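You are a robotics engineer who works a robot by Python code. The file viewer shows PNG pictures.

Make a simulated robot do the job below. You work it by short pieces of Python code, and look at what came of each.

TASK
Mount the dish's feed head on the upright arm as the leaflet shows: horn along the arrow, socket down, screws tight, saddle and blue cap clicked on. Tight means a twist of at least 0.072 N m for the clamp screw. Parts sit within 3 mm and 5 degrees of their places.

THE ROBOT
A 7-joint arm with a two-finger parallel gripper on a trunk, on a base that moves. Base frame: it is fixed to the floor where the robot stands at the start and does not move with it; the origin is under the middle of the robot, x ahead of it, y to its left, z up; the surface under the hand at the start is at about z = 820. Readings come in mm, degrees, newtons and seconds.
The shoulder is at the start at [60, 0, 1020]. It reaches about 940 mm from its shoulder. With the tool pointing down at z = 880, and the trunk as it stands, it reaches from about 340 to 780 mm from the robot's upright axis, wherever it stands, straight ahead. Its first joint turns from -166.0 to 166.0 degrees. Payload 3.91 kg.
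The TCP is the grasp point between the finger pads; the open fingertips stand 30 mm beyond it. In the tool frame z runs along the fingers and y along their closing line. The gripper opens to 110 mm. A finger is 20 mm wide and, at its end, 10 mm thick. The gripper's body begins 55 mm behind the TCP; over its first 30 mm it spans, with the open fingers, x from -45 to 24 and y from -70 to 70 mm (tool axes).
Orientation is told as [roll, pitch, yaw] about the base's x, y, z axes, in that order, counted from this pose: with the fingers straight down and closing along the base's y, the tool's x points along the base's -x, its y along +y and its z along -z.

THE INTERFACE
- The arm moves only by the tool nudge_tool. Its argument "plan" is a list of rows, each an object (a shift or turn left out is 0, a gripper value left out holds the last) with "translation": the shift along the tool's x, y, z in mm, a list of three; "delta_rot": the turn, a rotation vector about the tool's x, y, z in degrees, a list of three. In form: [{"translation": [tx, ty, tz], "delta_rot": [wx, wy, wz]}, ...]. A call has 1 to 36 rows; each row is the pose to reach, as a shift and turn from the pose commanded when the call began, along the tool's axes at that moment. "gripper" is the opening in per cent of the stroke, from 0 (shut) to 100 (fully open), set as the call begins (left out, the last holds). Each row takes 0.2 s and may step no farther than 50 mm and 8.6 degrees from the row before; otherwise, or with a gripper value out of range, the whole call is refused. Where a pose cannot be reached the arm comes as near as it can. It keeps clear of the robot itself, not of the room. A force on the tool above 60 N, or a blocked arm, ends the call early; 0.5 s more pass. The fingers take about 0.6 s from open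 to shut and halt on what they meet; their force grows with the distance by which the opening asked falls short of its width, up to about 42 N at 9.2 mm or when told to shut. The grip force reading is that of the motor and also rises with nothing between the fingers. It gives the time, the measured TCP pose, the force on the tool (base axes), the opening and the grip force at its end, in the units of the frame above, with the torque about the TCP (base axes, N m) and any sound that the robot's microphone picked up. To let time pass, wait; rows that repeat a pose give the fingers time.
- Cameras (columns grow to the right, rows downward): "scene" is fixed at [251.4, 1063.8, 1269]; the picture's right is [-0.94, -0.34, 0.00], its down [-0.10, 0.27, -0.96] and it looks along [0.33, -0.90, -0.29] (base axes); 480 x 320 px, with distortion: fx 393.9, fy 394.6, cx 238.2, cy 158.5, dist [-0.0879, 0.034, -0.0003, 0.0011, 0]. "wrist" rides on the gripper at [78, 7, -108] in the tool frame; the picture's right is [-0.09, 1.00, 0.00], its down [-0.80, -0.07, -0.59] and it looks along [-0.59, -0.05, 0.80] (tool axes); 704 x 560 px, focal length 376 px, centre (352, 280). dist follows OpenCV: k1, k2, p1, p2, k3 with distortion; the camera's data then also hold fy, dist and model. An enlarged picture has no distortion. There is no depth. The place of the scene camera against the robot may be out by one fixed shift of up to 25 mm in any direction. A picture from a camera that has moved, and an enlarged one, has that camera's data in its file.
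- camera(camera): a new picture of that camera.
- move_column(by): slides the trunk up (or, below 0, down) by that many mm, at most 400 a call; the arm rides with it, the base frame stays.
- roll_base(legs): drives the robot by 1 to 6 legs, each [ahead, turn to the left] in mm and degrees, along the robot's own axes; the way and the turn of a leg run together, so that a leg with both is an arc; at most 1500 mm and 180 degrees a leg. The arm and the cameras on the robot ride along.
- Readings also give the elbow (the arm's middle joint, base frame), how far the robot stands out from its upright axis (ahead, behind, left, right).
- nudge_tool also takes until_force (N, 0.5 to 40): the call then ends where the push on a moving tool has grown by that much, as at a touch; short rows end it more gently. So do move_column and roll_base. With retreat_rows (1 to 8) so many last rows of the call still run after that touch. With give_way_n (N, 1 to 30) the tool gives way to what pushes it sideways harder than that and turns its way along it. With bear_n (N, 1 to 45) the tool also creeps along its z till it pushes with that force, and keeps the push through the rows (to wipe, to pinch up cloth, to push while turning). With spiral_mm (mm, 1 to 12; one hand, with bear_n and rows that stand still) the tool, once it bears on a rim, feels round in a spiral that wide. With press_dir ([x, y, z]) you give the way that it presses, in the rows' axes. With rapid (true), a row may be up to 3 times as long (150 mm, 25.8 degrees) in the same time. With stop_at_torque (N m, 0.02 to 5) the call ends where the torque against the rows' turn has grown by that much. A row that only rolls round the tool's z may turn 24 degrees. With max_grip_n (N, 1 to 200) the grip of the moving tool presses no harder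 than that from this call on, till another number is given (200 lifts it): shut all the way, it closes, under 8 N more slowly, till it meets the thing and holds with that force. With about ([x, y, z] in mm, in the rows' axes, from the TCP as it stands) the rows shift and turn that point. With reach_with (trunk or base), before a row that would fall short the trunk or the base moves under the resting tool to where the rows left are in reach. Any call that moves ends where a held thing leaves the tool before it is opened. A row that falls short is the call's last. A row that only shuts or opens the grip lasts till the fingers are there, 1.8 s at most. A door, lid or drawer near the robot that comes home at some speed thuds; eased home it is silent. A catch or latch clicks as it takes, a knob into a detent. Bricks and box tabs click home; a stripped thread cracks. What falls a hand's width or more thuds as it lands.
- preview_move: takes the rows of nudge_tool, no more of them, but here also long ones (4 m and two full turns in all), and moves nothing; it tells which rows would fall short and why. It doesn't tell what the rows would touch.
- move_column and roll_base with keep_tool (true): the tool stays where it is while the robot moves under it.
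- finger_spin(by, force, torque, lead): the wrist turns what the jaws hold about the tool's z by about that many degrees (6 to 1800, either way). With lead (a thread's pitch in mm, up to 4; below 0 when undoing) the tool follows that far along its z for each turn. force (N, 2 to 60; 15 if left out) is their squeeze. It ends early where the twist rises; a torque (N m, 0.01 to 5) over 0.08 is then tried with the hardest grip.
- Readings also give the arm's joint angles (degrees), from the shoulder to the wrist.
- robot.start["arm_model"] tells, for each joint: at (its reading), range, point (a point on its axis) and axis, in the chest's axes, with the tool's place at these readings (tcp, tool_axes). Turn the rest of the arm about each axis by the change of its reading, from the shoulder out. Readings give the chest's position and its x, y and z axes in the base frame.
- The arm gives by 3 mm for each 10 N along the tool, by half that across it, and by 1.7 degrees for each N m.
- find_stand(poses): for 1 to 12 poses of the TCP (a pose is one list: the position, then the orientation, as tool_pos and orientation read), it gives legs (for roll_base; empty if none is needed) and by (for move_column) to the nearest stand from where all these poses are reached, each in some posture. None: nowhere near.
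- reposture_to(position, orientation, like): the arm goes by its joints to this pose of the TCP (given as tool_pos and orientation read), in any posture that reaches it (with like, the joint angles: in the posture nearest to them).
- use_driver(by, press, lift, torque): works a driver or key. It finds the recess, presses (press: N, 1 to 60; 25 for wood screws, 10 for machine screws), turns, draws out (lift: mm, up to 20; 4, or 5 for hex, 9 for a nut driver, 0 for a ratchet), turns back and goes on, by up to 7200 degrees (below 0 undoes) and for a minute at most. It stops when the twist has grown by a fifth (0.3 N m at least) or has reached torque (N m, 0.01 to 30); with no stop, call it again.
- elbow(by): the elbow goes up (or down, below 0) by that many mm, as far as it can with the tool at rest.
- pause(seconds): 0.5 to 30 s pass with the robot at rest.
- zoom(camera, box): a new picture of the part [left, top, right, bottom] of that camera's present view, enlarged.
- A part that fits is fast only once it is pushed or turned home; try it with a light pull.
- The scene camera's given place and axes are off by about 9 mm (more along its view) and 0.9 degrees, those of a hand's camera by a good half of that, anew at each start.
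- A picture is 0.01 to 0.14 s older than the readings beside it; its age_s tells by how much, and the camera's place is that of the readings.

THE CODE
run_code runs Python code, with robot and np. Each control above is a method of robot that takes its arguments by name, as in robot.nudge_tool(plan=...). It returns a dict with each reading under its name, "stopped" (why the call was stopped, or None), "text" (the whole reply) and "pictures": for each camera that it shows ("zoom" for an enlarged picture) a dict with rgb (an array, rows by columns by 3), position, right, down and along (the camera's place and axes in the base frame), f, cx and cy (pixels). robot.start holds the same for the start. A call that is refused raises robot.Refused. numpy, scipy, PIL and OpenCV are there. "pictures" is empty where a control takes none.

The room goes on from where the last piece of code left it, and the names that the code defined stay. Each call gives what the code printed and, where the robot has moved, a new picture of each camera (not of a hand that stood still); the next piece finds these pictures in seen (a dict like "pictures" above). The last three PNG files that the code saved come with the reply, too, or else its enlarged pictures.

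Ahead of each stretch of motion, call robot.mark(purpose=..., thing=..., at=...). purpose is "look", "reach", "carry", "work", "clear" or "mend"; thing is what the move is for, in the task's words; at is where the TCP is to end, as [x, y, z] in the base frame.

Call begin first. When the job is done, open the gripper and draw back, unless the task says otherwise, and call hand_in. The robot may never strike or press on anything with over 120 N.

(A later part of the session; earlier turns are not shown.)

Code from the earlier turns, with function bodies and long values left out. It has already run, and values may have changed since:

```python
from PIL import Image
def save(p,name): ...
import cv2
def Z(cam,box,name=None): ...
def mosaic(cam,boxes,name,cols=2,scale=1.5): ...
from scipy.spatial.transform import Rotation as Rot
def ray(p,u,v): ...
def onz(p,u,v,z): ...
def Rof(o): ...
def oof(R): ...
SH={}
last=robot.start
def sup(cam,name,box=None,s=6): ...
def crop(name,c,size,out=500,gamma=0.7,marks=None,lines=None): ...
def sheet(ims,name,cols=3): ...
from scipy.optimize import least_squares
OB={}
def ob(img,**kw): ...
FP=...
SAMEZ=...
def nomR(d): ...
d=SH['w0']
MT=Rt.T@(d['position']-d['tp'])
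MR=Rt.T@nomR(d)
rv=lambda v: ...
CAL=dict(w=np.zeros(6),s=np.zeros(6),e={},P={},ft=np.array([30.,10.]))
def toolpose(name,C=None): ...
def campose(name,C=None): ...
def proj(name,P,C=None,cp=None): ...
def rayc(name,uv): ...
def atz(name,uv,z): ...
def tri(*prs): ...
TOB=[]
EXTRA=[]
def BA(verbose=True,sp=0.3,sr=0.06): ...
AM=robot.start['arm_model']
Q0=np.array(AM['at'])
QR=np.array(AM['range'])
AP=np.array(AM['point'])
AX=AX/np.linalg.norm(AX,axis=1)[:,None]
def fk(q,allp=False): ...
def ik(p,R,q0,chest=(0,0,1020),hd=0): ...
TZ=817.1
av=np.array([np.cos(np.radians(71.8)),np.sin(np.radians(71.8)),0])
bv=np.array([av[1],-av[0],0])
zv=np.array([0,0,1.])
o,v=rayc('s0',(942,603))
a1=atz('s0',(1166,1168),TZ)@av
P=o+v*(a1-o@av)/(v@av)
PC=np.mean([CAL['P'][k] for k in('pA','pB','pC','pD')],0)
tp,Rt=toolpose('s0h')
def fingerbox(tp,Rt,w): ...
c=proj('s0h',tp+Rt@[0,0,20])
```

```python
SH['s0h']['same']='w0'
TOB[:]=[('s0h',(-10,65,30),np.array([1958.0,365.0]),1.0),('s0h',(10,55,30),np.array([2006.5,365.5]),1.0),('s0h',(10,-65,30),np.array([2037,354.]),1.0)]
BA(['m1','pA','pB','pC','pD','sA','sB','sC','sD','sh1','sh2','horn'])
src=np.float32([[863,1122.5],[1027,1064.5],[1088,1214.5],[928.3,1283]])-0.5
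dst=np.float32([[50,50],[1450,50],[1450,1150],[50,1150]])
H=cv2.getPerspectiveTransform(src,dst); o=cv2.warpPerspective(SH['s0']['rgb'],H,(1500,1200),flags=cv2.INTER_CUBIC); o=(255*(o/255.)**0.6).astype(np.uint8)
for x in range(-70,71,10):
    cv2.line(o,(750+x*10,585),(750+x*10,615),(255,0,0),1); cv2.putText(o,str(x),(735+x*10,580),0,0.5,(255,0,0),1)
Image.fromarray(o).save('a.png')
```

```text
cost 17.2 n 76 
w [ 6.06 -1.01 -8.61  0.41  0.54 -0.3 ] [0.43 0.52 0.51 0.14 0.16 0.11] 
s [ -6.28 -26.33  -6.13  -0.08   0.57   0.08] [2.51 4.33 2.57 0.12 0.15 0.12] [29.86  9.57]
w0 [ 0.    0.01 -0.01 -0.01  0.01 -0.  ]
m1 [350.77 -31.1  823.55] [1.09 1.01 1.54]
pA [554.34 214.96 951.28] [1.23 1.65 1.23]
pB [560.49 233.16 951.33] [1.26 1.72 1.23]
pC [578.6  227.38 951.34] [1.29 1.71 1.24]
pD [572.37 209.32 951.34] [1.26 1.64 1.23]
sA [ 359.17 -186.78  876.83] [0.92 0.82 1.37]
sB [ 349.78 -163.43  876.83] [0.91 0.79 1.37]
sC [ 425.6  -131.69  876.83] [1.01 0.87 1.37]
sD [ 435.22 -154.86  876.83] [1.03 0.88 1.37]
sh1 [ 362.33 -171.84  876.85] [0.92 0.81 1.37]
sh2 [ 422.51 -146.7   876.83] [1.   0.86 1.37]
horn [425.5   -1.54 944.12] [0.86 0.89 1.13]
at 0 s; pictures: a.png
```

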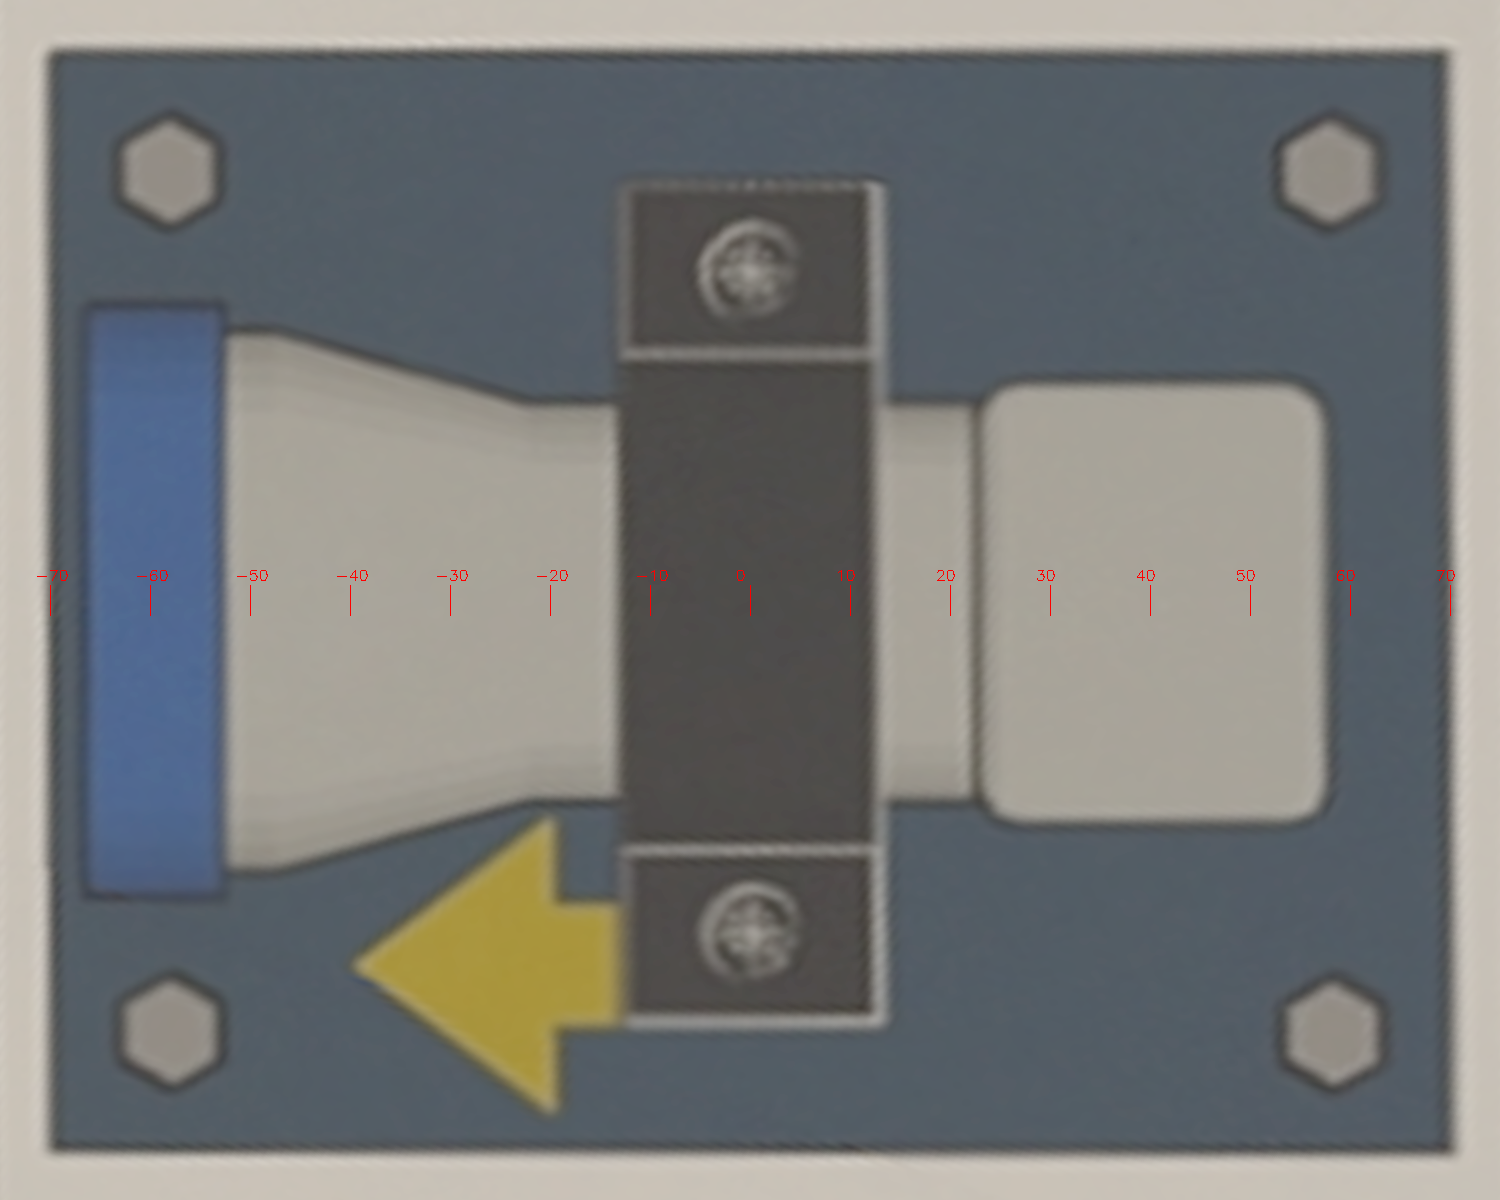

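```python
from scipy.spatial.transform import Slerp
LOG=[]
def show(r):
    global last
    last=r; LOG.append({k:v for k,v in r.items() if k!='pictures'})
    print('\n'.join(l for l in r['text'].split('\n') if not l.startswith(('chest axes','stands out','trunk travel')))); return r
def cur(): return np.array(last['tool_pos'],float),Rof(last['orientation'])
def ang(Ra,Rb): return np.degrees(Rot.from_matrix(Ra.T@Rb).magnitude())
def mix(A,B,t): return A[0]+(B[0]-A[0])*t, A[1]@Rot.from_rotvec(Rot.from_matrix(A[1].T@B[1]).as_rotvec()*t).as_matrix()
def path(wps,start=None,v=42,w=7.5,blend=40,ease=True,nmin=1):
    W=[start or cur()]+[(np.array(p,float),R) for p,R in wps]; D=[W[0]]; prev=W[0]
    L=lambda A,B:max(np.linalg.norm(A[0]-B[0]),ang(A[1],B[1])*2,1e-6)
    for i in range(1,len(W)):
        if i<len(W)-1:
            a=mix(W[i],W[i-1],min(.5,blend/L(W[i],W[i-1]))); b=mix(W[i],W[i+1],min(.5,blend/L(W[i],W[i+1])))
            D+=[mix(prev,a,t) for t in np.linspace(0,1,20)[1:]]
            D+=[mix(mix(a,W[i],t),mix(W[i],b,t),t) for t in np.linspace(0,1,20)[1:]]; prev=b
        else: D+=[mix(prev,W[i],t) for t in np.linspace(0,1,20)[1:]]
    s=np.concatenate([[0],np.cumsum([max(np.linalg.norm(a[0]-b[0])/v,ang(a[1],b[1])/w,1e-9) for a,b in zip(D[:-1],D[1:])])])
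    n=max(nmin,int(np.ceil(s[-1])))
    while True:
        k=np.arange(n); sp=np.minimum(1,np.minimum((k+1)/2.5,(n-k)/3.)) if ease else np.ones(n)
        if sp.sum()>=s[-1]: break
        n+=1
    out=[]
    for t in np.cumsum(sp)/sp.sum()*s[-1]:
        j=min(max(np.searchsorted(s,t),1),len(s)-1); out.append(mix(D[j-1],D[j],(t-s[j-1])/(s[j]-s[j-1])))
    return out
def rows(P,start=None):
    p0,Rs=start or cur()
    return [dict(translation=[float(x) for x in Rs.T@(p-p0)],delta_rot=[float(x) for x in np.degrees(Rot.from_matrix(Rs.T@R).as_rotvec())]) for p,R in P]
def go(wps,start=None,v=42,w=7.5,blend=40,ease=True,nmin=1,hold=0,**kw):
    pl=rows(path(wps,start,v,w,blend,ease,nmin),start); pl+=[pl[-1]]*hold
    print('rows',len(pl)); return show(robot.nudge_tool(plan=pl,**kw))
def pv(wps,**kw):
    pl=rows(path(wps,**kw)); print(len(pl),robot.preview_move(plan=pl)['text'])
def mark(p,t,at): robot.mark(purpose=p,thing=t,at=[round(float(x),1) for x in at])
Rd=lambda yaw: Rof([0,0,yaw])
P=CAL['P']; SC=(P['sh1']+P['sh2'])/2; syaw=np.degrees(np.arctan2(*(P['sh2']-P['sh1'])[[1,0]])); print(SC,syaw)
tgt=np.array([SC[0],SC[1],945])
pv([(tgt,Rd(syaw))])
mark('reach','saddle',[SC[0],SC[1],860])
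go([(tgt,Rd(syaw))],gripper=48)
sup('wrist','w1',[0,0,704,380]); sup('scene','s1',[290,90,370,200]); SH['s1']['same']='w1'
```

```text
[ 392.42 -159.27  876.84] 22.672823741944725
9 every row is in reach
rows 9
t: 2.3
tool_pos: [391.7, -159.5, 946.2]
orientation: [0.1, 0.4, 22.9]
force: [-0.2, 0.1, -0.1]
ft_torque: [-0.01, 0.0, 0.03]
width: 52.7
grip_force: 0.0
joint angles: [24.4, 10.6, -1.1, 127.6, 0.1, 42.0, -48.3]
elbow: [157.6, -47.1, 1385.2]
joints allow a turn about the tool's z of: [230.0, -130.0]
robot x, y, heading: [1.6, -2.3, 0.2]
chest position: [-0.3, 0.4, 1019.6]
at 2 s; pictures: scene, wrist, 151_zoom.png, 152_zoom.png, 153_zoom.png
```

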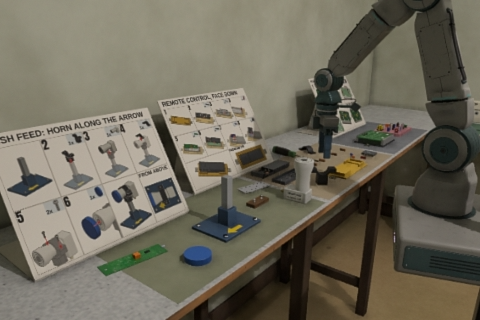

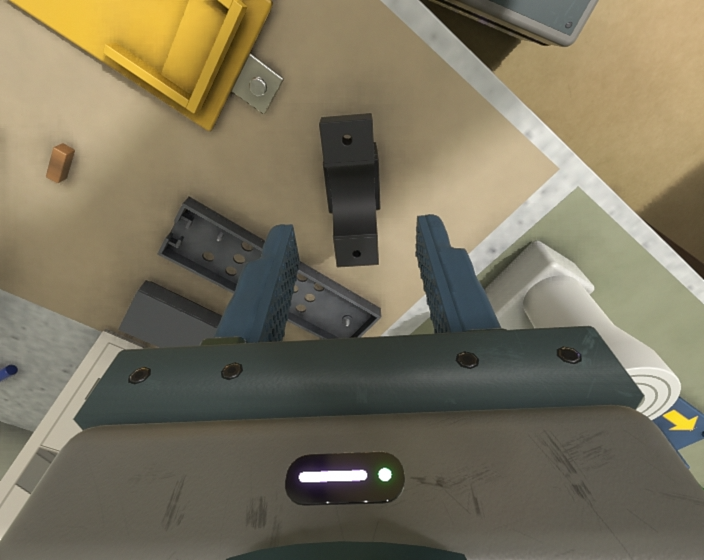

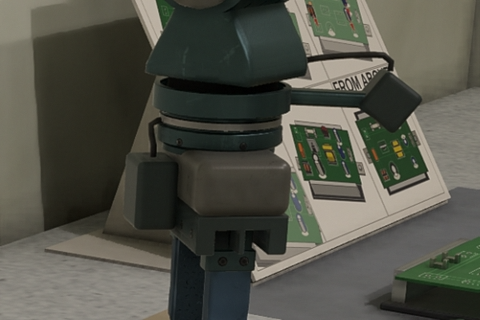

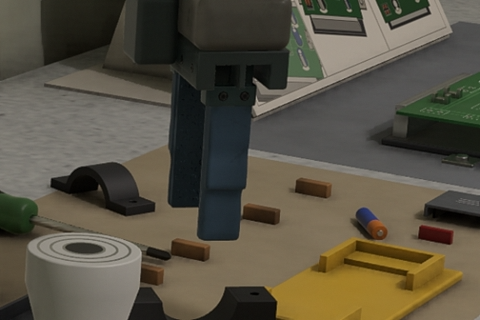

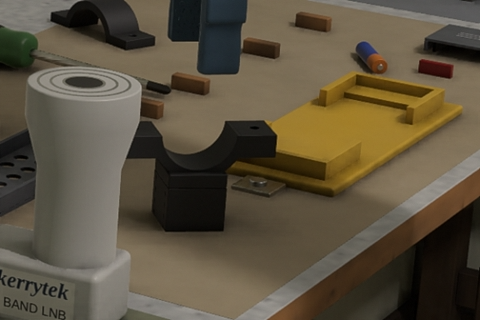

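```python
def ortho(name,Pc,half,res=0.1,ex=(0,1,0),ey=(1,0,0)):
    n=int(round(2*half/res)); g=(np.arange(n)+.5)*res-half; X,Y=np.meshgrid(g,g)
    Pw=np.asarray(Pc)+X[...,None]*np.array(ex)+Y[...,None]*np.array(ey); uv=proj(name,Pw).astype(np.float32)-.5
    return cv2.remap(SH[name]['rgb'],uv[...,0],uv[...,1],cv2.INTER_CUBIC)
def track(img,keys,ref='w0',half=3.,srch=6.,res=0.05,thr=0.8,out='a.png',add=True):
    ims=[]
    for k in keys:
        Pc=atz(ref,OB[(ref,k)],CAL['P'][k][2]); uv=proj(img,Pc)
        if not(20<uv[0]<4200 and 20<uv[1]<3340): continue
        A=ortho(ref,Pc,half,res); B=ortho(img,Pc,half+srch,res)
        g=lambda im: cv2.GaussianBlur(np.sqrt(im.astype(np.float32)),(0,0),3)
        m=cv2.matchTemplate(g(B),g(A),cv2.TM_CCOEFF_NORMED); _,mx,_,l=cv2.minMaxLoc(m)
        dd=np.array(l)*res-srch; Q=Pc+[dd[1],dd[0],0]; print(k,round(mx,2),dd[::-1],proj(img,Q))
        if mx>thr and add: OB[(img,k)]=proj(img,Q)
        t=np.hstack([ortho(ref,Pc,6.5,.1),ortho(img,Q,6.5,.1)]); t=(255*(t/255.)**.6).astype(np.uint8)
        for x in (65,195): cv2.drawMarker(t,(x,65),(255,0,0),cv2.MARKER_CROSS,9,1)
        cv2.putText(t,k+('' if mx>thr else ' X'),(3,12),0,.45,(255,255,0),1); ims.append(t)
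    if ims: sheet(ims,out,min(5,len(ims)))
track('w1',['sh1','sh2','sA','sB','sC','sD','m1','m2','aT','aW1','aW2','aE1','aE2'],srch=8)
tp,Rt=toolpose('s1'); c=proj('s1',tp+Rt@[0,0,20])
sheet([crop('w1',(2100,1130),1100,800,0.5,marks=[proj('w1',P[k]) for k in ['sh1','sh2','sA','sB','sC','sD']]),crop('s1',c,160,800,0.5,lines=[proj('s1',l) for l in fingerbox(tp,Rt,52.7)])],'b.png',2)
sheet([crop('w1',(1720,1500),400,800),crop('w1',(2560,1440),400,800)],'c.png',2)
print(toolpose('w1')[0],oof(toolpose('w1')[1]))
```

```text
sh1 0.54 [-8.  8.] [2233.53  774.55]
sh2 0.65 [-1.95 -2.55] [2143.27 1509.14]
sA 0.94 [-1.55 -2.  ] [1915.44  711.98]
sB 0.97 [-0.35 -4.35] [2206.52  694.34]
sC 0.95 [-0.2  -3.15] [2266.73 1588.48]
sD 0.99 [-0.65 -2.25] [2023.02 1603.04]
m1 1.0 [ 1.15 -3.7 ] [3359.4  1013.72]
m2 1.0 [ 1.05 -4.2 ] [3469.4  1116.37]
aT 0.0 [-8. -8.] [4191.82 2557.07]
aW2 0.0 [-8. -8.] [4044.57 2557.63]
aE1 0.0 [-8. -8.] [4078.34 2435.44]
aE2 0.0 [-8. -8.] [4006.41 2469.93]
[ 392.25 -159.41  945.6 ] [ 0.02  0.13 22.58]
at 2 s; pictures: a.png, b.png, c.png
```

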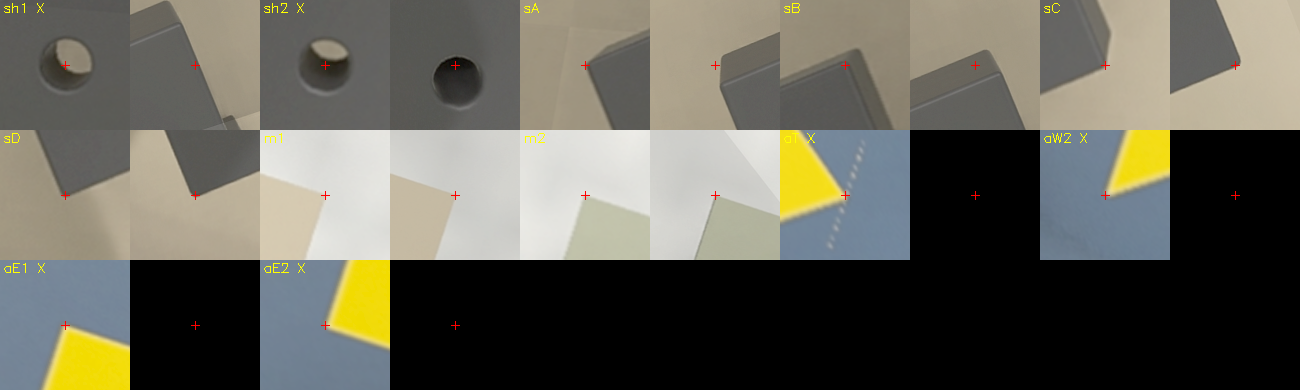

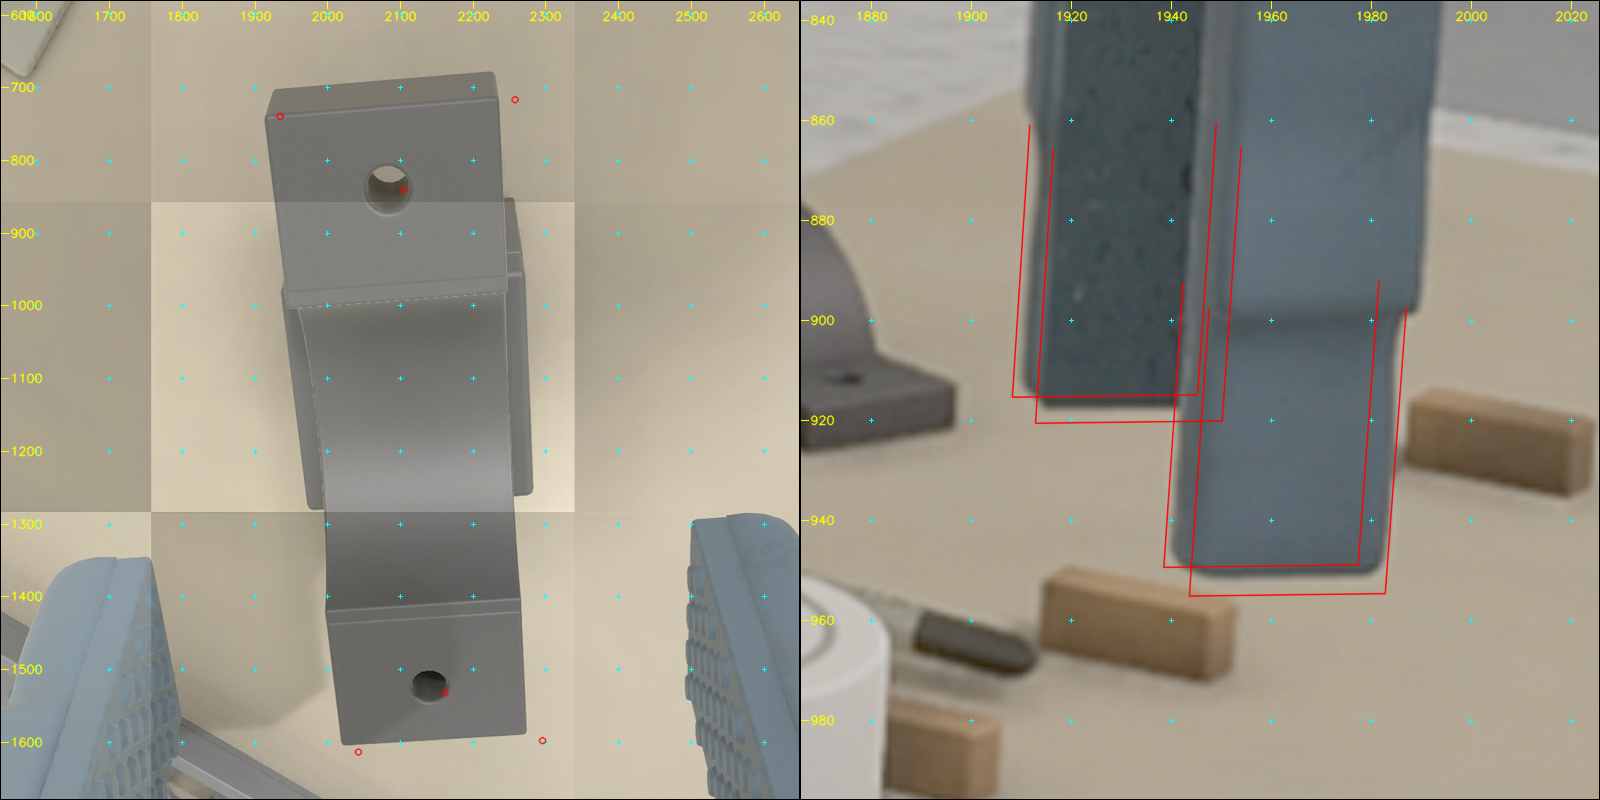

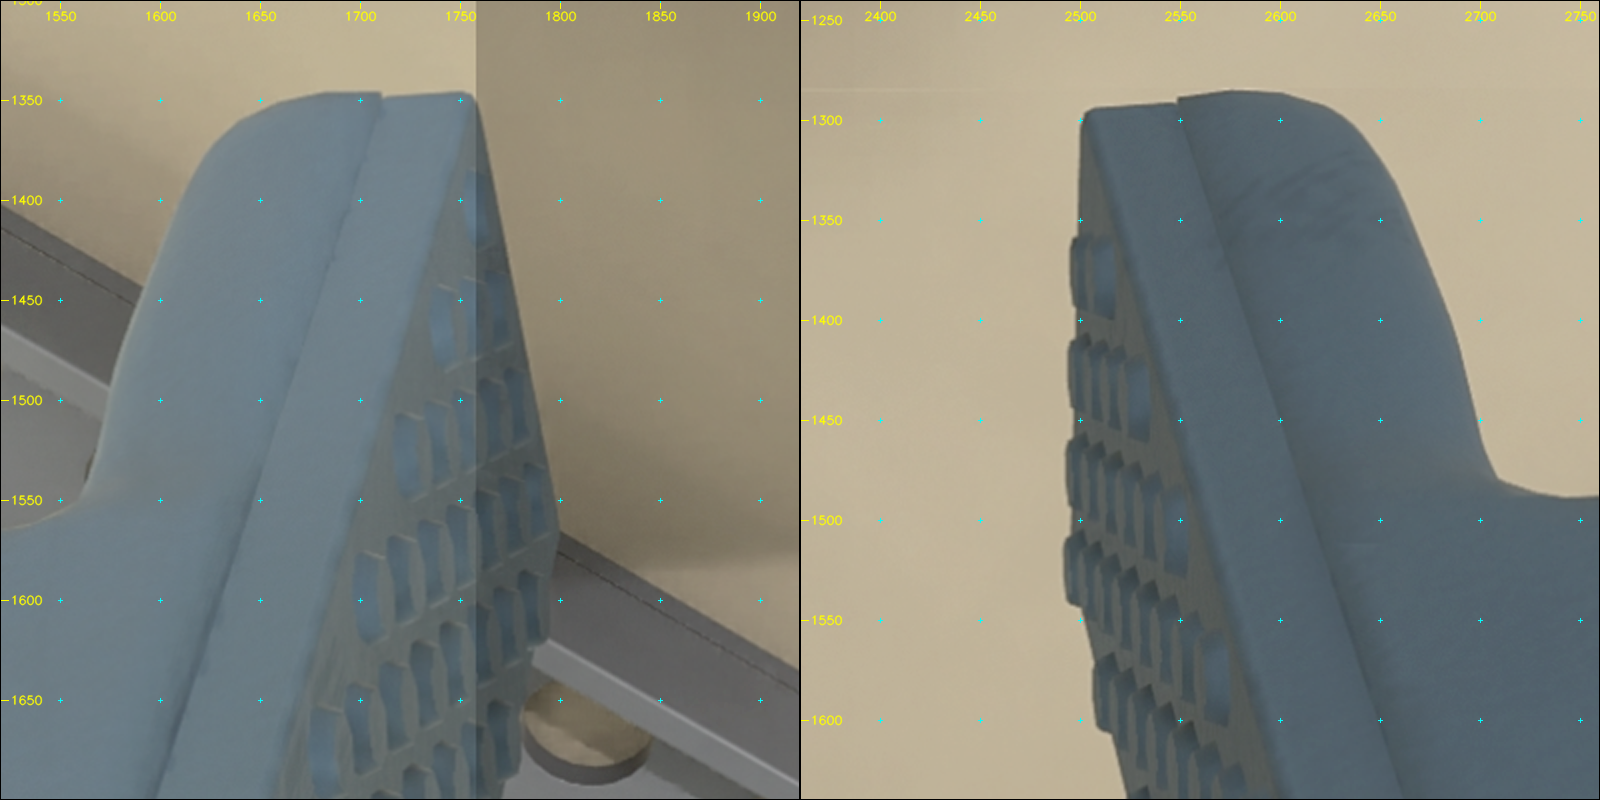

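```python
d=SH['w0']; Rt=np.array(AM['tool_axes']).T; u,_,vt=np.linalg.svd(Rt); Rt=u@vt; tp0=np.array(AM['tcp'])+[0,0,1020]
MT=Rt.T@(d['position']-tp0); MR=Rt.T@nomR(d)
r=rows([(tgt,Rd(syaw))],(SH['w0']['tp'],Rof(SH['w0']['to'])))[0]
CMD=(tp0+Rt@r['translation'],Rt@rv(r['delta_rot']))
print('cmd',CMD[0],oof(CMD[1])); CAL['e']={}
print('cam',toolpose('w1')[0],oof(toolpose('w1')[1]))
p,R=fk(last['joint angles']); print('fk',p+[0,0,1020],oof(R)); print(last['joint angles'],last['tool_pos'],last['orientation'])
ob('w1',sh1=(2084,838.5),sh2=(2141,1524.5),sA=(1914,742),sB=(2236,715),sC=(2274.5,1588),sD=(2021,1604))
ob('w0',sB=(1885.5,409))
TOB[:]=TOB[:3]+[('s1',(10,33,30),np.array([1982,951.]),1.5),('s1',(-10,-30,30),np.array([1910.5,917.5]),1.5)]
BA(['m1','m2','pA','pB','pC','pD','sA','sB','sC','sD','sh1','sh2','horn'])
P=CAL['P']; print(np.linalg.norm(P['sh1']-P['sh2']),np.linalg.norm(P['bA']-P['bB']),np.linalg.norm(P['bA']-P['bD']))
tp,Rt=toolpose('w1'); print(proj('w1',tp+Rt@[9.57,-26.35,29.9]),proj('w1',tp+Rt@[9.57,26.35,29.9]),(1757,1345),(2501,1294))
```

```text
cmd [ 392.27 -159.16  945.35] [-0.05  0.13 22.76]
cam [ 392.3  -158.74  945.9 ] [-0.08  0.23 22.67]
fk [ 392.02 -158.3   945.89] [ 0.06  0.23 22.74]
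[24.4, 10.6, -1.1, 127.6, 0.1, 42.0, -48.3] [391.7, -159.5, 946.2] [0.1, 0.4, 22.9]
cost 30.8 n 96 
w [ 6.33 -0.52 -9.5   0.46  0.4  -0.41] [0.28 0.38 0.44 0.1  0.1  0.09] 
s [ -8.35 -18.43  -8.9   -0.2    0.34   0.13] [2.31 2.4  2.03 0.1  0.08 0.11] [29.24  9.61]
w0 [ 0.   -0.17 -0.23 -0.09 -0.   -0.07]
w1 [-0.    0.18  0.24  0.06  0.03  0.06]
m1 [352.3  -31.18 820.4 ] [0.48 0.48 0.67]
m2 [358.41 -12.26 820.4 ] [0.5  0.51 0.68]
pA [556.43 216.84 949.4 ] [0.86 0.88 0.74]
pB [562.6  235.14 949.45] [0.89 0.92 0.74]
pC [580.84 229.36 949.47] [0.89 0.92 0.74]
pD [574.59 211.2  949.48] [0.87 0.89 0.74]
sA [ 360.76 -187.68  874.5 ] [0.36 0.33 0.6 ]
sB [ 350.89 -164.06  874.49] [0.35 0.33 0.6 ]
sC [ 427.36 -132.19  874.49] [0.46 0.37 0.6 ]
sD [ 437.22 -155.72  874.48] [0.47 0.36 0.6 ]
sh1 [ 363.68 -172.59  874.51] [0.35 0.33 0.6 ]
sh2 [ 424.43 -147.29  874.5 ] [0.45 0.36 0.6 ]
horn [427.01  -1.08 942.18] [0.46 0.45 0.59]
65.80207209183845 115.5805456272665 85.8550621639197
[1764.6  1341.03] [2493.63 1290.43] (1757, 1345) (2501, 1294)
at 2 s; pictures: none, as the robot has not moved
```

```python
def meas():
    p=robot.camera(camera='wrist')['pictures']['wrist']; Rt=nomR(p)@MR.T; tp=np.array(p['position'])-Rt@MT
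    return mix((tp,Rt),cur(),0.3)
def go(wps,v=42,w=7.5,blend=40,ease=True,nmin=1,hold=0,pre=0,**kw):
    global CMD
    Pth=[CMD]*pre+path(wps,CMD,v,w,blend,ease,nmin); pl=rows(Pth,CMD); pl+=[pl[-1]]*hold
    print('rows',len(pl)); r=show(robot.nudge_tool(plan=pl,**kw)); m=meas()
    CMD=m if (r['stopped'] or 'bear_n' in kw or 'give_way_n' in kw) else Pth[-1]
    print('aim',Pth[-1][0],oof(Pth[-1][1]),'meas',m[0],oof(m[1])); return r
def pv(wps,**kw):
    pl=rows(path(wps,CMD,**kw),CMD); print(len(pl),robot.preview_move(plan=pl)['text'])
def grip(g,**kw): return show(robot.nudge_tool(plan=[dict(translation=[0,0,0])],gripper=g,**kw))
TZ=820.3
SC=(P['sh1']+P['sh2'])/2; syaw=22.6
g=np.array([SC[0],SC[1],859.])
mark('reach','saddle',g)
go([(g+[0,0,55],Rd(syaw)),(g,Rd(syaw))],v=30)
grip(0)
sup('wrist','w2',[230,150,480,380]); 
sheet([crop('w2',(2130,1600),1200,800,0.5,marks=[proj('w2',P[k]) for k in ['sh1','sh2','sA','sB','sC','sD']])],'a.png',1)
```

```text
rows 5
t: 3.8
tool_pos: [393.9, -158.7, 860.3]
orientation: [0.1, 0.4, 22.9]
force: [-0.2, 1.0, 0.5]
ft_torque: [-0.03, 0.01, 0.02]
width: 52.7
grip_force: 0.0
joint angles: [24.7, 21.9, -0.9, 130.9, 0.4, 27.5, -48.6]
elbow: [224.3, -75.0, 1357.4]
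joints allow a turn about the tool's z of: [280.0, -190.0]
robot x, y, heading: [1.6, -2.3, 0.2]
chest position: [-0.4, 0.5, 1019.6]
aim [ 394.06 -159.94  859.  ] [ 0.   0.  22.6] meas [ 393.89 -158.66  859.34] [ 0.04  0.31 22.83]
t: 4.9
tool_pos: [394.3, -158.6, 860.8]
orientation: [0.1, 0.0, 22.8]
force: [0.3, 0.0, -0.8]
mean force: [0.12, -0.14, -0.43]
ft_torque: [0.02, 0.01, -0.01]
width: 30.8
grip_force: 41.5
joint angles: [24.9, 21.8, -0.7, 131.0, 0.6, 27.3, -48.9]
elbow: [218.7, -77.9, 1360.3]
joints allow a turn about the tool's z of: [280.0, -190.0]
robot x, y, heading: [1.6, -2.3, 0.2]
chest position: [-0.2, 0.4, 1019.6]
at 5 s; pictures: scene, wrist, a.png
```

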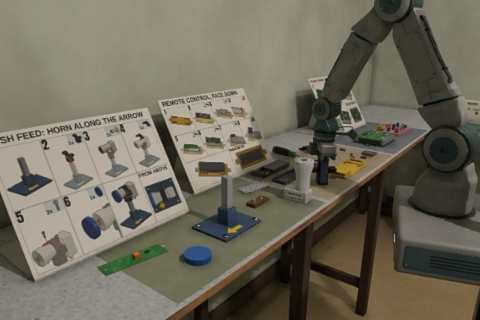

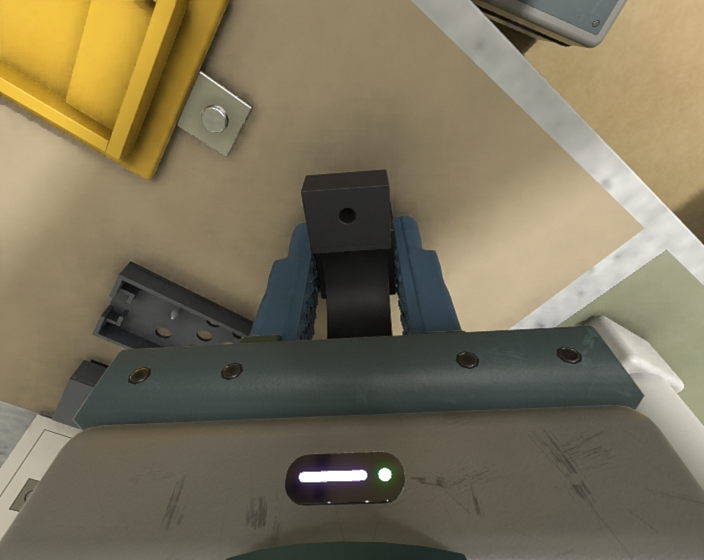

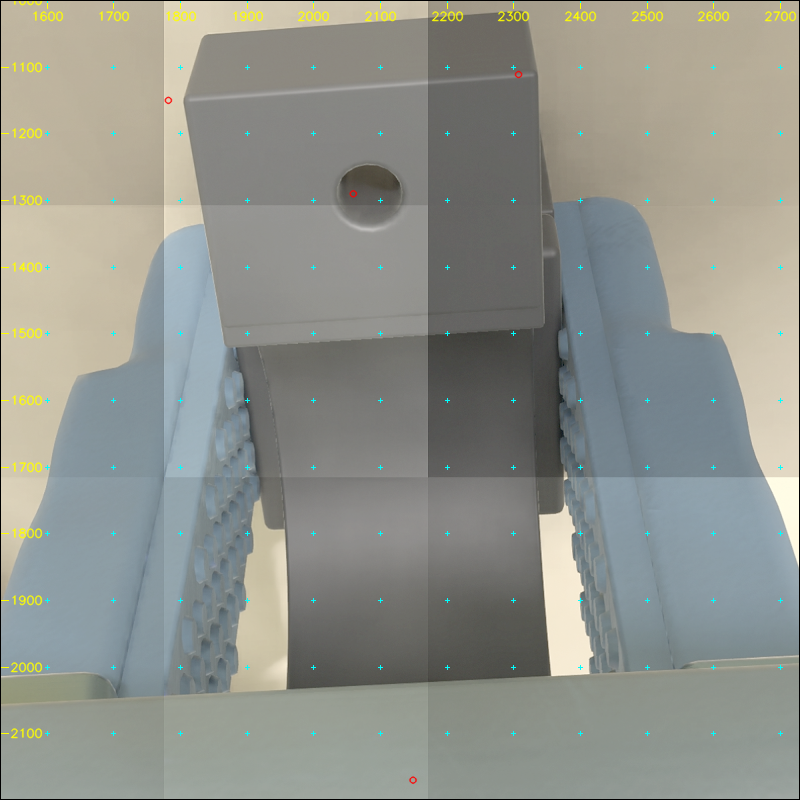

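```python
sup('wrist','w2',[0,0,704,380])
track('w2',['m1','m2'],ref='w1',out='c.png')
PC=np.mean([CAL['P'][k] for k in('pA','pB','pC','pD')],0)
YB=-18.2
t1=np.array([SC[0],SC[1],1025]); t2=PC-55*av+15*bv; t2[2]=1025
mark('carry','saddle',[PC[0],PC[1],965])
go([(t1,Rd(syaw-5)),(t2,Rd(YB))],blend=70)
sup('wrist','w3',[0,0,704,400])
track('w3',['bA','bB','bC','bD','aT','aW1','aW2','aE1','aE2','wA','wB','wC','wD','k1','k2','k3','k4','k5','k6','sc1','sc2'],half=4,srch=4)
sheet([crop('w3',proj('w3',PC),500,800,1,marks=[proj('w3',P[k]) for k in ['pA','pB','pC','pD']]),crop('w3',(2080,1290),700,800,0.5)],'b.png',2)
```

```text
m1 1.0 [-0.7  1.9] [3868.5  1368.66]
m2 0.99 [-0.65  1.9 ] [4000.4  1496.96]
rows 14
t: 8.3
tool_pos: [565.7, 165.9, 1024.9]
orientation: [0.0, 0.0, -18.2]
force: [-0.3, 0.2, -0.8]
ft_torque: [-0.01, -0.04, 0.02]
width: 30.8
grip_force: 41.9
joint angles: [-11.7, 26.1, 8.9, 89.4, -4.4, 64.9, 39.8]
elbow: [254.3, 48.3, 1345.2]
joints allow a turn about the tool's z of: [180.0, -250.0]
robot x, y, heading: [1.6, -2.3, 0.2]
chest position: [-0.2, 0.5, 1019.6]
aim [ 565.68  166.2  1025.  ] [  0.    0.  -18.2] meas [ 565.58  166.23 1025.25] [ -0.07   0.06 -18.24]
bA 0.16 [0.15 2.15] [2091.4   313.46]
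bB 0.89 [-0.6   1.45] [3084.11  214.75]
bC 0.59 [-0.95  1.5 ] [2981.51  954.32]
bD 0.23 [-0.8  4. ] [2155.12 1013.55]
aT 0.98 [-0.35  1.45] [2912.8   297.84]
aW1 0.97 [-0.35  1.45] [2753.3   164.57]
aW2 0.97 [-0.3   1.35] [2731.16  458.65]
aE1 0.99 [-0.45  1.45] [2491.86  281.02]
aE2 0.98 [-0.35  1.4 ] [2488.57  396.76]
wA -0.03 [1.75 4.  ] [1132.48  834.18]
wB 0.66 [0.2 4. ] [1633.08  778.88]
wC 0.71 [3.35 3.05] [1683.07 1022.35]
wD 0.26 [0.05 4.  ] [1196.08 1036.38]
k1 1.0 [-0.3  3.2] [ 714.18 1304.04]
k2 1.0 [-0.35  3.4 ] [ 753.79 1458.31]
k3 0.99 [-0.5   2.65] [1262.36 1381.69]
k4 0.97 [-0.5  2.9] [1275.51 1507.63]
k5 0.99 [-0.5  2.9] [1153.32 1505.37]
k6 1.0 [-0.4   3.05] [ 940.24 1407.7 ]
sc1 0.61 [0.15 3.1 ] [1253.13  946.93]
sc2 0.57 [0.1  2.95] [1514.07  925.04]
at 8 s; pictures: scene, wrist, c.png, a.png, b.png
```

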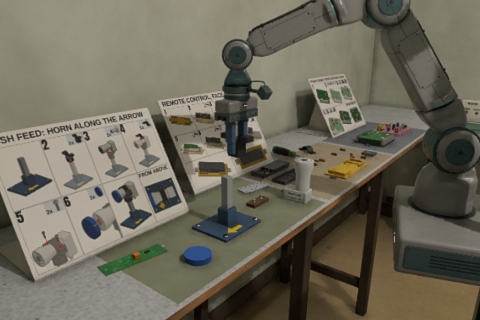

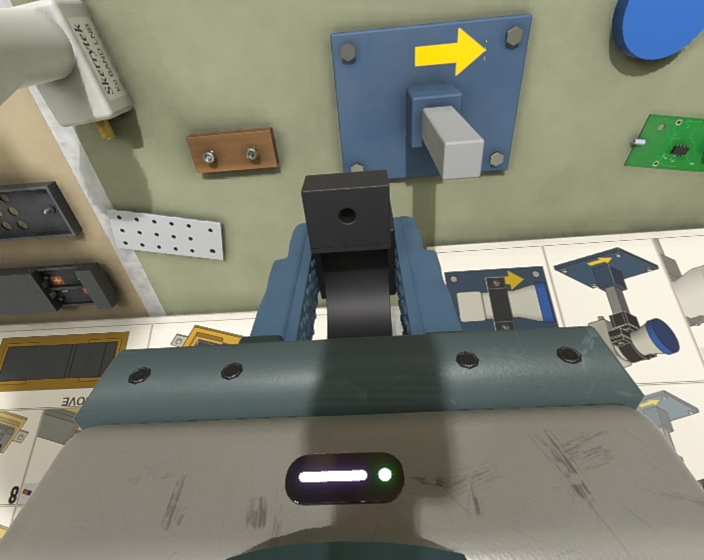

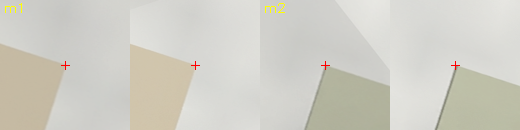

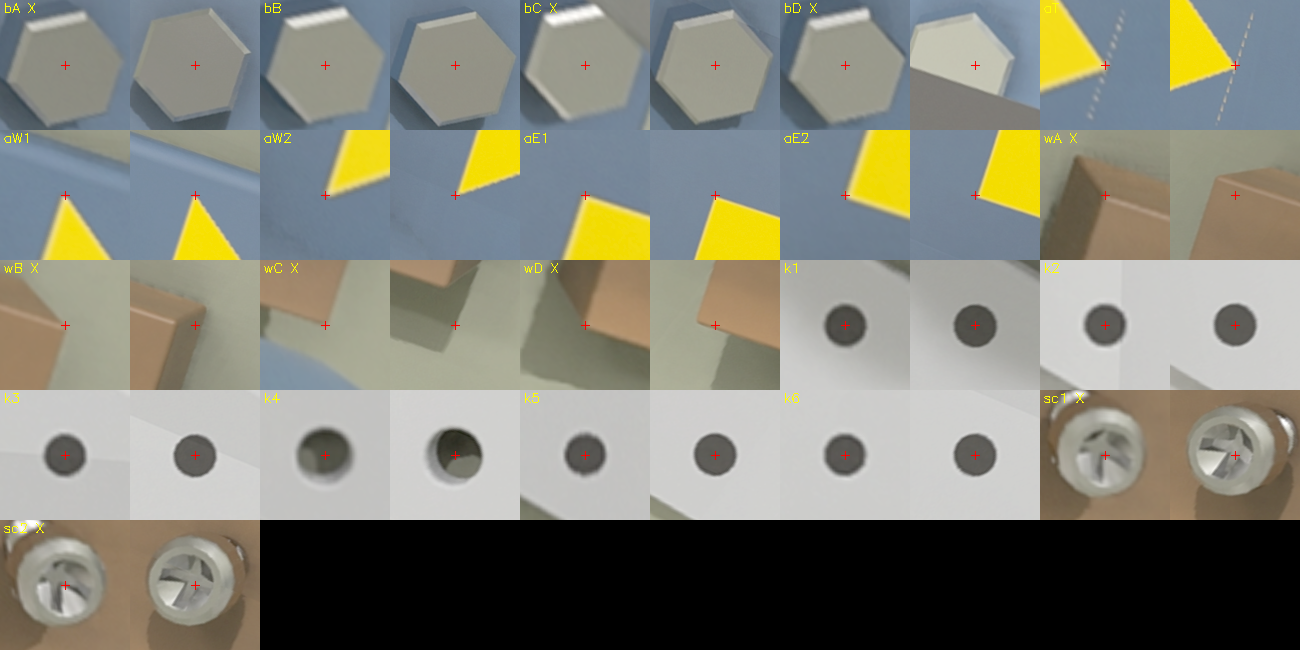

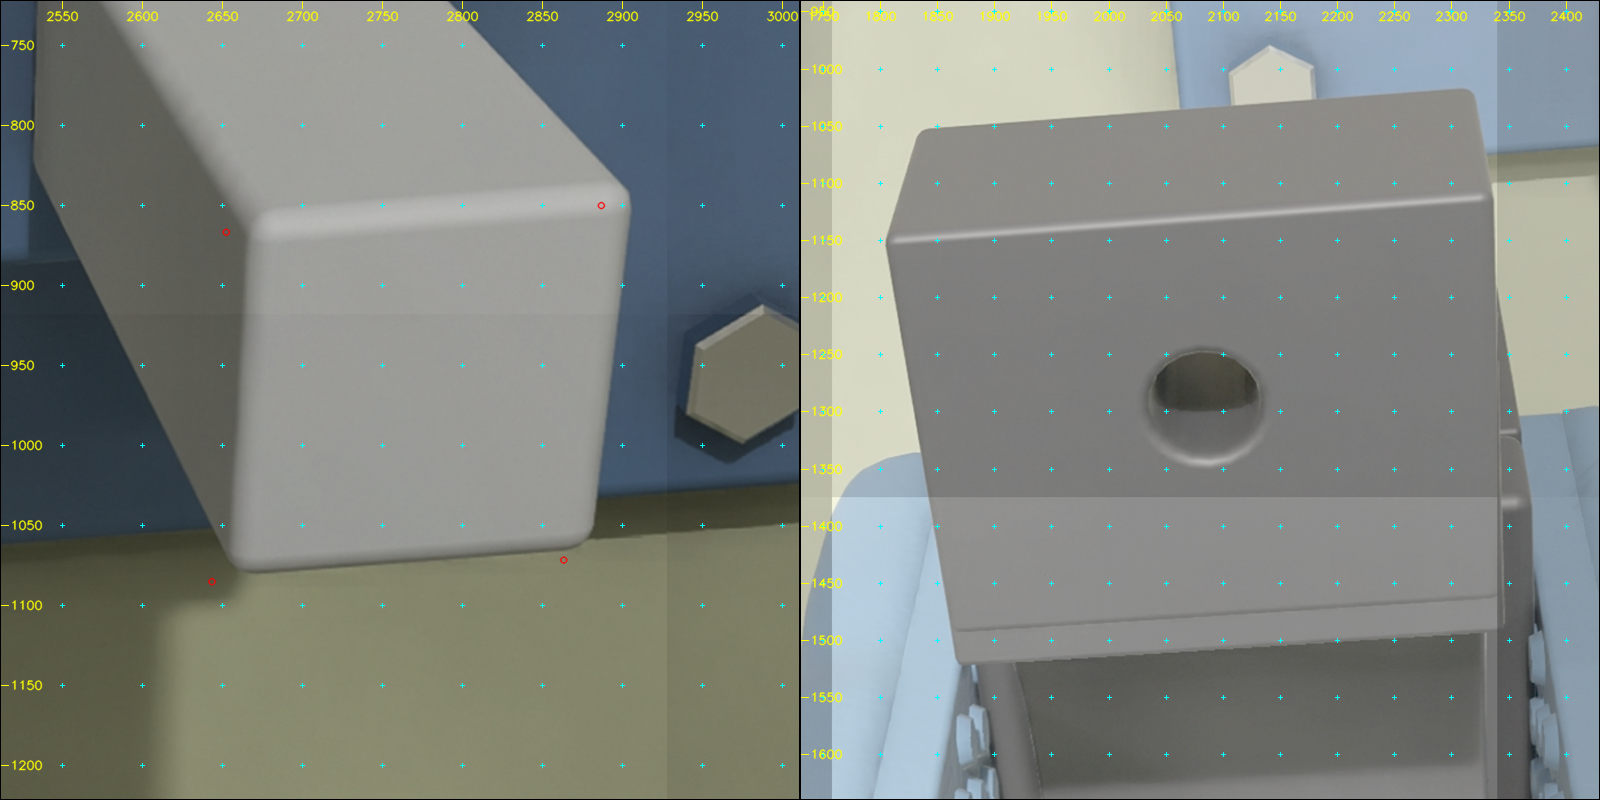

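```python
ob('w3',pA=(2666,861),pB=(2906,843),pC=(2880,1063),pD=(2654,1080),bC=(2981.5,954.3))
for k in [('w3','sc1'),('w3','sc2')]: OB.pop(k,None)
BA(['m1','m2','pA','pB','pC','pD','sh1','sh2','horn','bA','bB','bC','bD','sc1','sc2'],sp=0.4,sr=0.08)
P=CAL['P']; print(np.linalg.norm(P['sh1']-P['sh2']),np.linalg.norm(P['bA']-P['bB']),np.linalg.norm(P['bA']-P['bD']))
PC=np.mean([P[k] for k in('pA','pB','pC','pD')],0); print(PC,np.mean([P[k] for k in('bA','bB','bC','bD')],0))
dd=P['bB']+P['bC']-P['bA']-P['bD']; print(np.degrees(np.arctan2(dd[1],dd[0])))
def intool(name,uv,z):
    tp,Rt=toolpose(name); o,v=rayc(name,uv); o=Rt.T@(o-tp); v=Rt.T@v; return o+v*(z-o[2])/v[2]
tp,Rt=toolpose('w2'); print('at grasp',[Rt.T@(P[k]-tp) for k in ('sh1','sh2')])
for z in (-14,-15,-16): print([intool('w3',uv,z) for uv in [(2084,1296),(1804,1150),(2338,1111),(1867,1523),(2347,1490)]])
sup('scene','s3',[200,110,270,200]); SH['s3']['same']='w3'
def boxl(c,R,lo,hi):
    L=[]
    for z in (lo[2],hi[2]): L.append([c+R@np.array([x,y,z]) for x,y in((lo[0],lo[1]),(hi[0],lo[1]),(hi[0],hi[1]),(lo[0],hi[1]),(lo[0],lo[1]))])
    for x in (lo[0],hi[0]):
        for y in (lo[1],hi[1]): L.append([c+R@np.array([x,y,z]) for z in (lo[2],hi[2])])
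    return L
tp,Rt=toolpose('w3'); Rab=np.array([bv,av,zv]).T
L=boxl(tp,Rt,(-15.5,-15.5,7),(15.5,15.5,39))+boxl(tp,Rt,(-42,-12.75,-15),(42,12.75,-3))+boxl(PC,Rab,(-10,-10,-30),(10,10,0))
sheet([crop('s3',proj('s3',tp+[0,0,-35]),400,1000,0.5,lines=[proj('s3',l) for l in L])],'a.png',1)
```

```text
cost 45.3 n 134 
w [ 6.35 -0.53 -9.55  0.45  0.41 -0.41] [0.29 0.3  0.41 0.08 0.1  0.07] 
s [ -8.18 -17.2   -6.83  -0.11   0.46   0.14] [1.58 1.57 1.92 0.09 0.08 0.08] [29.25  9.61]
w0 [ 0.3   0.2  -0.3  -0.03  0.08 -0.06]
w1 [-0.26  0.79  0.1   0.14  0.08  0.09]
w2 [ 0.28 -0.54 -0.38 -0.04 -0.02 -0.01]
w3 [-0.31 -0.33  0.71 -0.1  -0.07 -0.05]
m1 [351.86 -30.23 820.3 ] [0.35 0.41 0.52]
m2 [357.98 -11.34 820.27] [0.36 0.44 0.52]
pA [556.48 217.66 949.2 ] [0.49 0.45 0.64]
pB [562.73 236.38 949.24] [0.51 0.47 0.64]
pC [580.84 230.52 949.25] [0.53 0.47 0.64]
pD [574.64 211.82 949.27] [0.5  0.45 0.64]
sh1 [ 363.39 -171.88  874.15] [0.33 0.38 0.51]
sh2 [ 424.18 -146.53  874.14] [0.38 0.37 0.51]
horn [426.87  -0.32 941.96] [0.33 0.36 0.51]
bA [509.9  182.49 831.76] [0.52 0.52 0.69]
bB [545.69 292.38 831.77] [0.6  0.6  0.71]
bC [627.5  265.97 831.81] [0.64 0.6  0.71]
bD [591.43 155.55 831.78] [0.61 0.54 0.71]
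sc1 [532.59  49.2  840.05] [0.44 0.47 0.59]
sc2 [543.72  83.36 840.05] [0.47 0.48 0.6 ]
65.86144360702934 115.5717680669696 85.87346598565698
[568.67 224.1  949.24] [568.63 224.1  831.78]
71.93430659706976
at grasp [array([ 32.99,  -0.1 , -12.94]), array([-32.87,  -0.17, -12.92])]
[array([ 33.1 ,  -0.21, -14.  ]), array([ 41.88, -13.02, -14.  ]), array([ 41.85,  12.72, -14.  ]), array([ 20.6 , -13.04, -14.  ]), array([ 20.71,  12.74, -14.  ])]
[array([ 33.6 ,  -0.15, -15.  ]), array([ 42.29, -12.83, -15.  ]), array([ 42.26,  12.65, -15.  ]), array([ 21.21, -12.86, -15.  ]), array([ 21.32,  12.67, -15.  ])]
[array([ 34.09,  -0.09, -16.  ]), array([ 42.7 , -12.65, -16.  ]), array([ 42.67,  12.59, -16.  ]), array([ 21.83, -12.67, -16.  ]), array([ 21.94,  12.61, -16.  ])]
at 8 s; pictures: a.png
```

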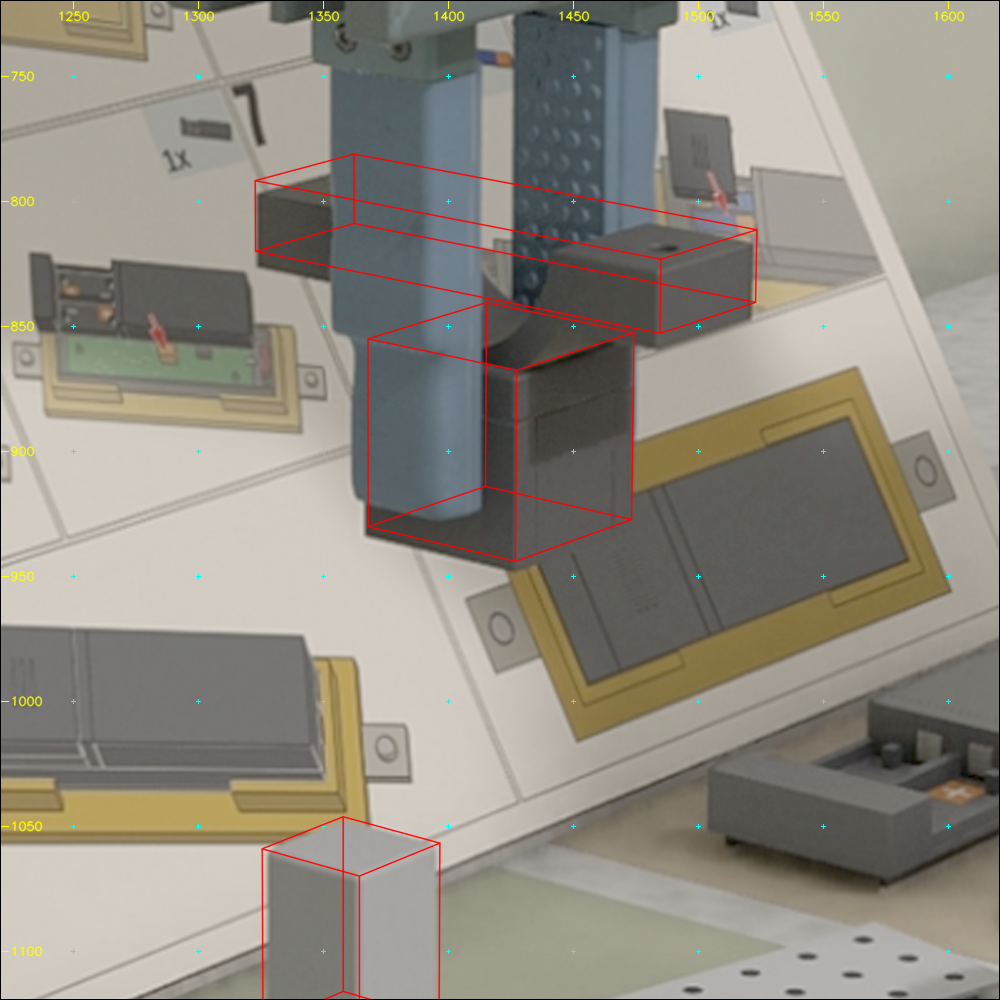

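```python
YB=-18.07; av=rv([0,0,YB])@[0,1.,0]; bv=rv([0,0,YB])@[1.,0,0]; Rab=np.array([bv,av,zv]).T
PX=np.array([568.66,224.1,0])
mark('carry','saddle',PX+[0,0,966])
go([(PX+[0,0,1015],Rd(YB)),(PX+[0,0,994],Rd(YB))],v=25,blend=20)
e=meas()[0]-CMD[0]; e[2]=0; print('err',e)
r=go([(PX-0.6*e+[0,0,991],Rd(YB)),(PX-0.6*e+[0,0,960],Rd(YB))],v=3,ease=False,blend=1,until_force=6)
```

```text
rows 5
t: 9.6
tool_pos: [568.3, 224.7, 994.6]
orientation: [0.0, 0.0, -18.1]
force: [0.4, 0.2, -0.8]
ft_torque: [-0.01, 0.01, -0.04]
width: 30.8
grip_force: 42.3
joint angles: [-17.4, 31.1, 9.3, 86.5, -5.5, 62.8, 46.0]
elbow: [275.6, 73.4, 1323.0]
joints allow a turn about the tool's z of: [170.0, -250.0]
robot x, y, heading: [1.6, -2.3, 0.2]
chest position: [-0.2, 0.5, 1019.6]
aim [568.66 224.1  994.  ] [  0.     0.   -18.07] meas [568.78 224.9  994.86] [ -0.07   0.02 -18.12]
err [0.12 0.8  0.  ]
rows 12
t: 12.7
tool_pos: [568.4, 223.9, 963.6]
orientation: [0.1, 0.0, -18.1]
force: [-0.1, 3.3, -2.4]
ft_torque: [-0.06, 0.08, -0.01]
width: 30.8
grip_force: 42.0
joint angles: [-16.3, 33.1, 10.8, 88.6, -6.9, 58.9, 47.1]
elbow: [288.4, 73.6, 1317.7]
joints allow a turn about the tool's z of: [170.0, -250.0]
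robot x, y, heading: [1.6, -2.3, 0.2]
chest position: [-0.2, 0.9, 1019.5]
heard: snap
stopped in row 12: the force on the tool changed by as much as was asked; the commanded pose now lies on the row's line, as far along as the tool got
aim [568.59 223.62 960.  ] [  0.     0.   -18.07] meas [568.81 225.02 964.56] [ -0.06  -0.03 -18.12]
at 13 s; pictures: scene, wrist
```

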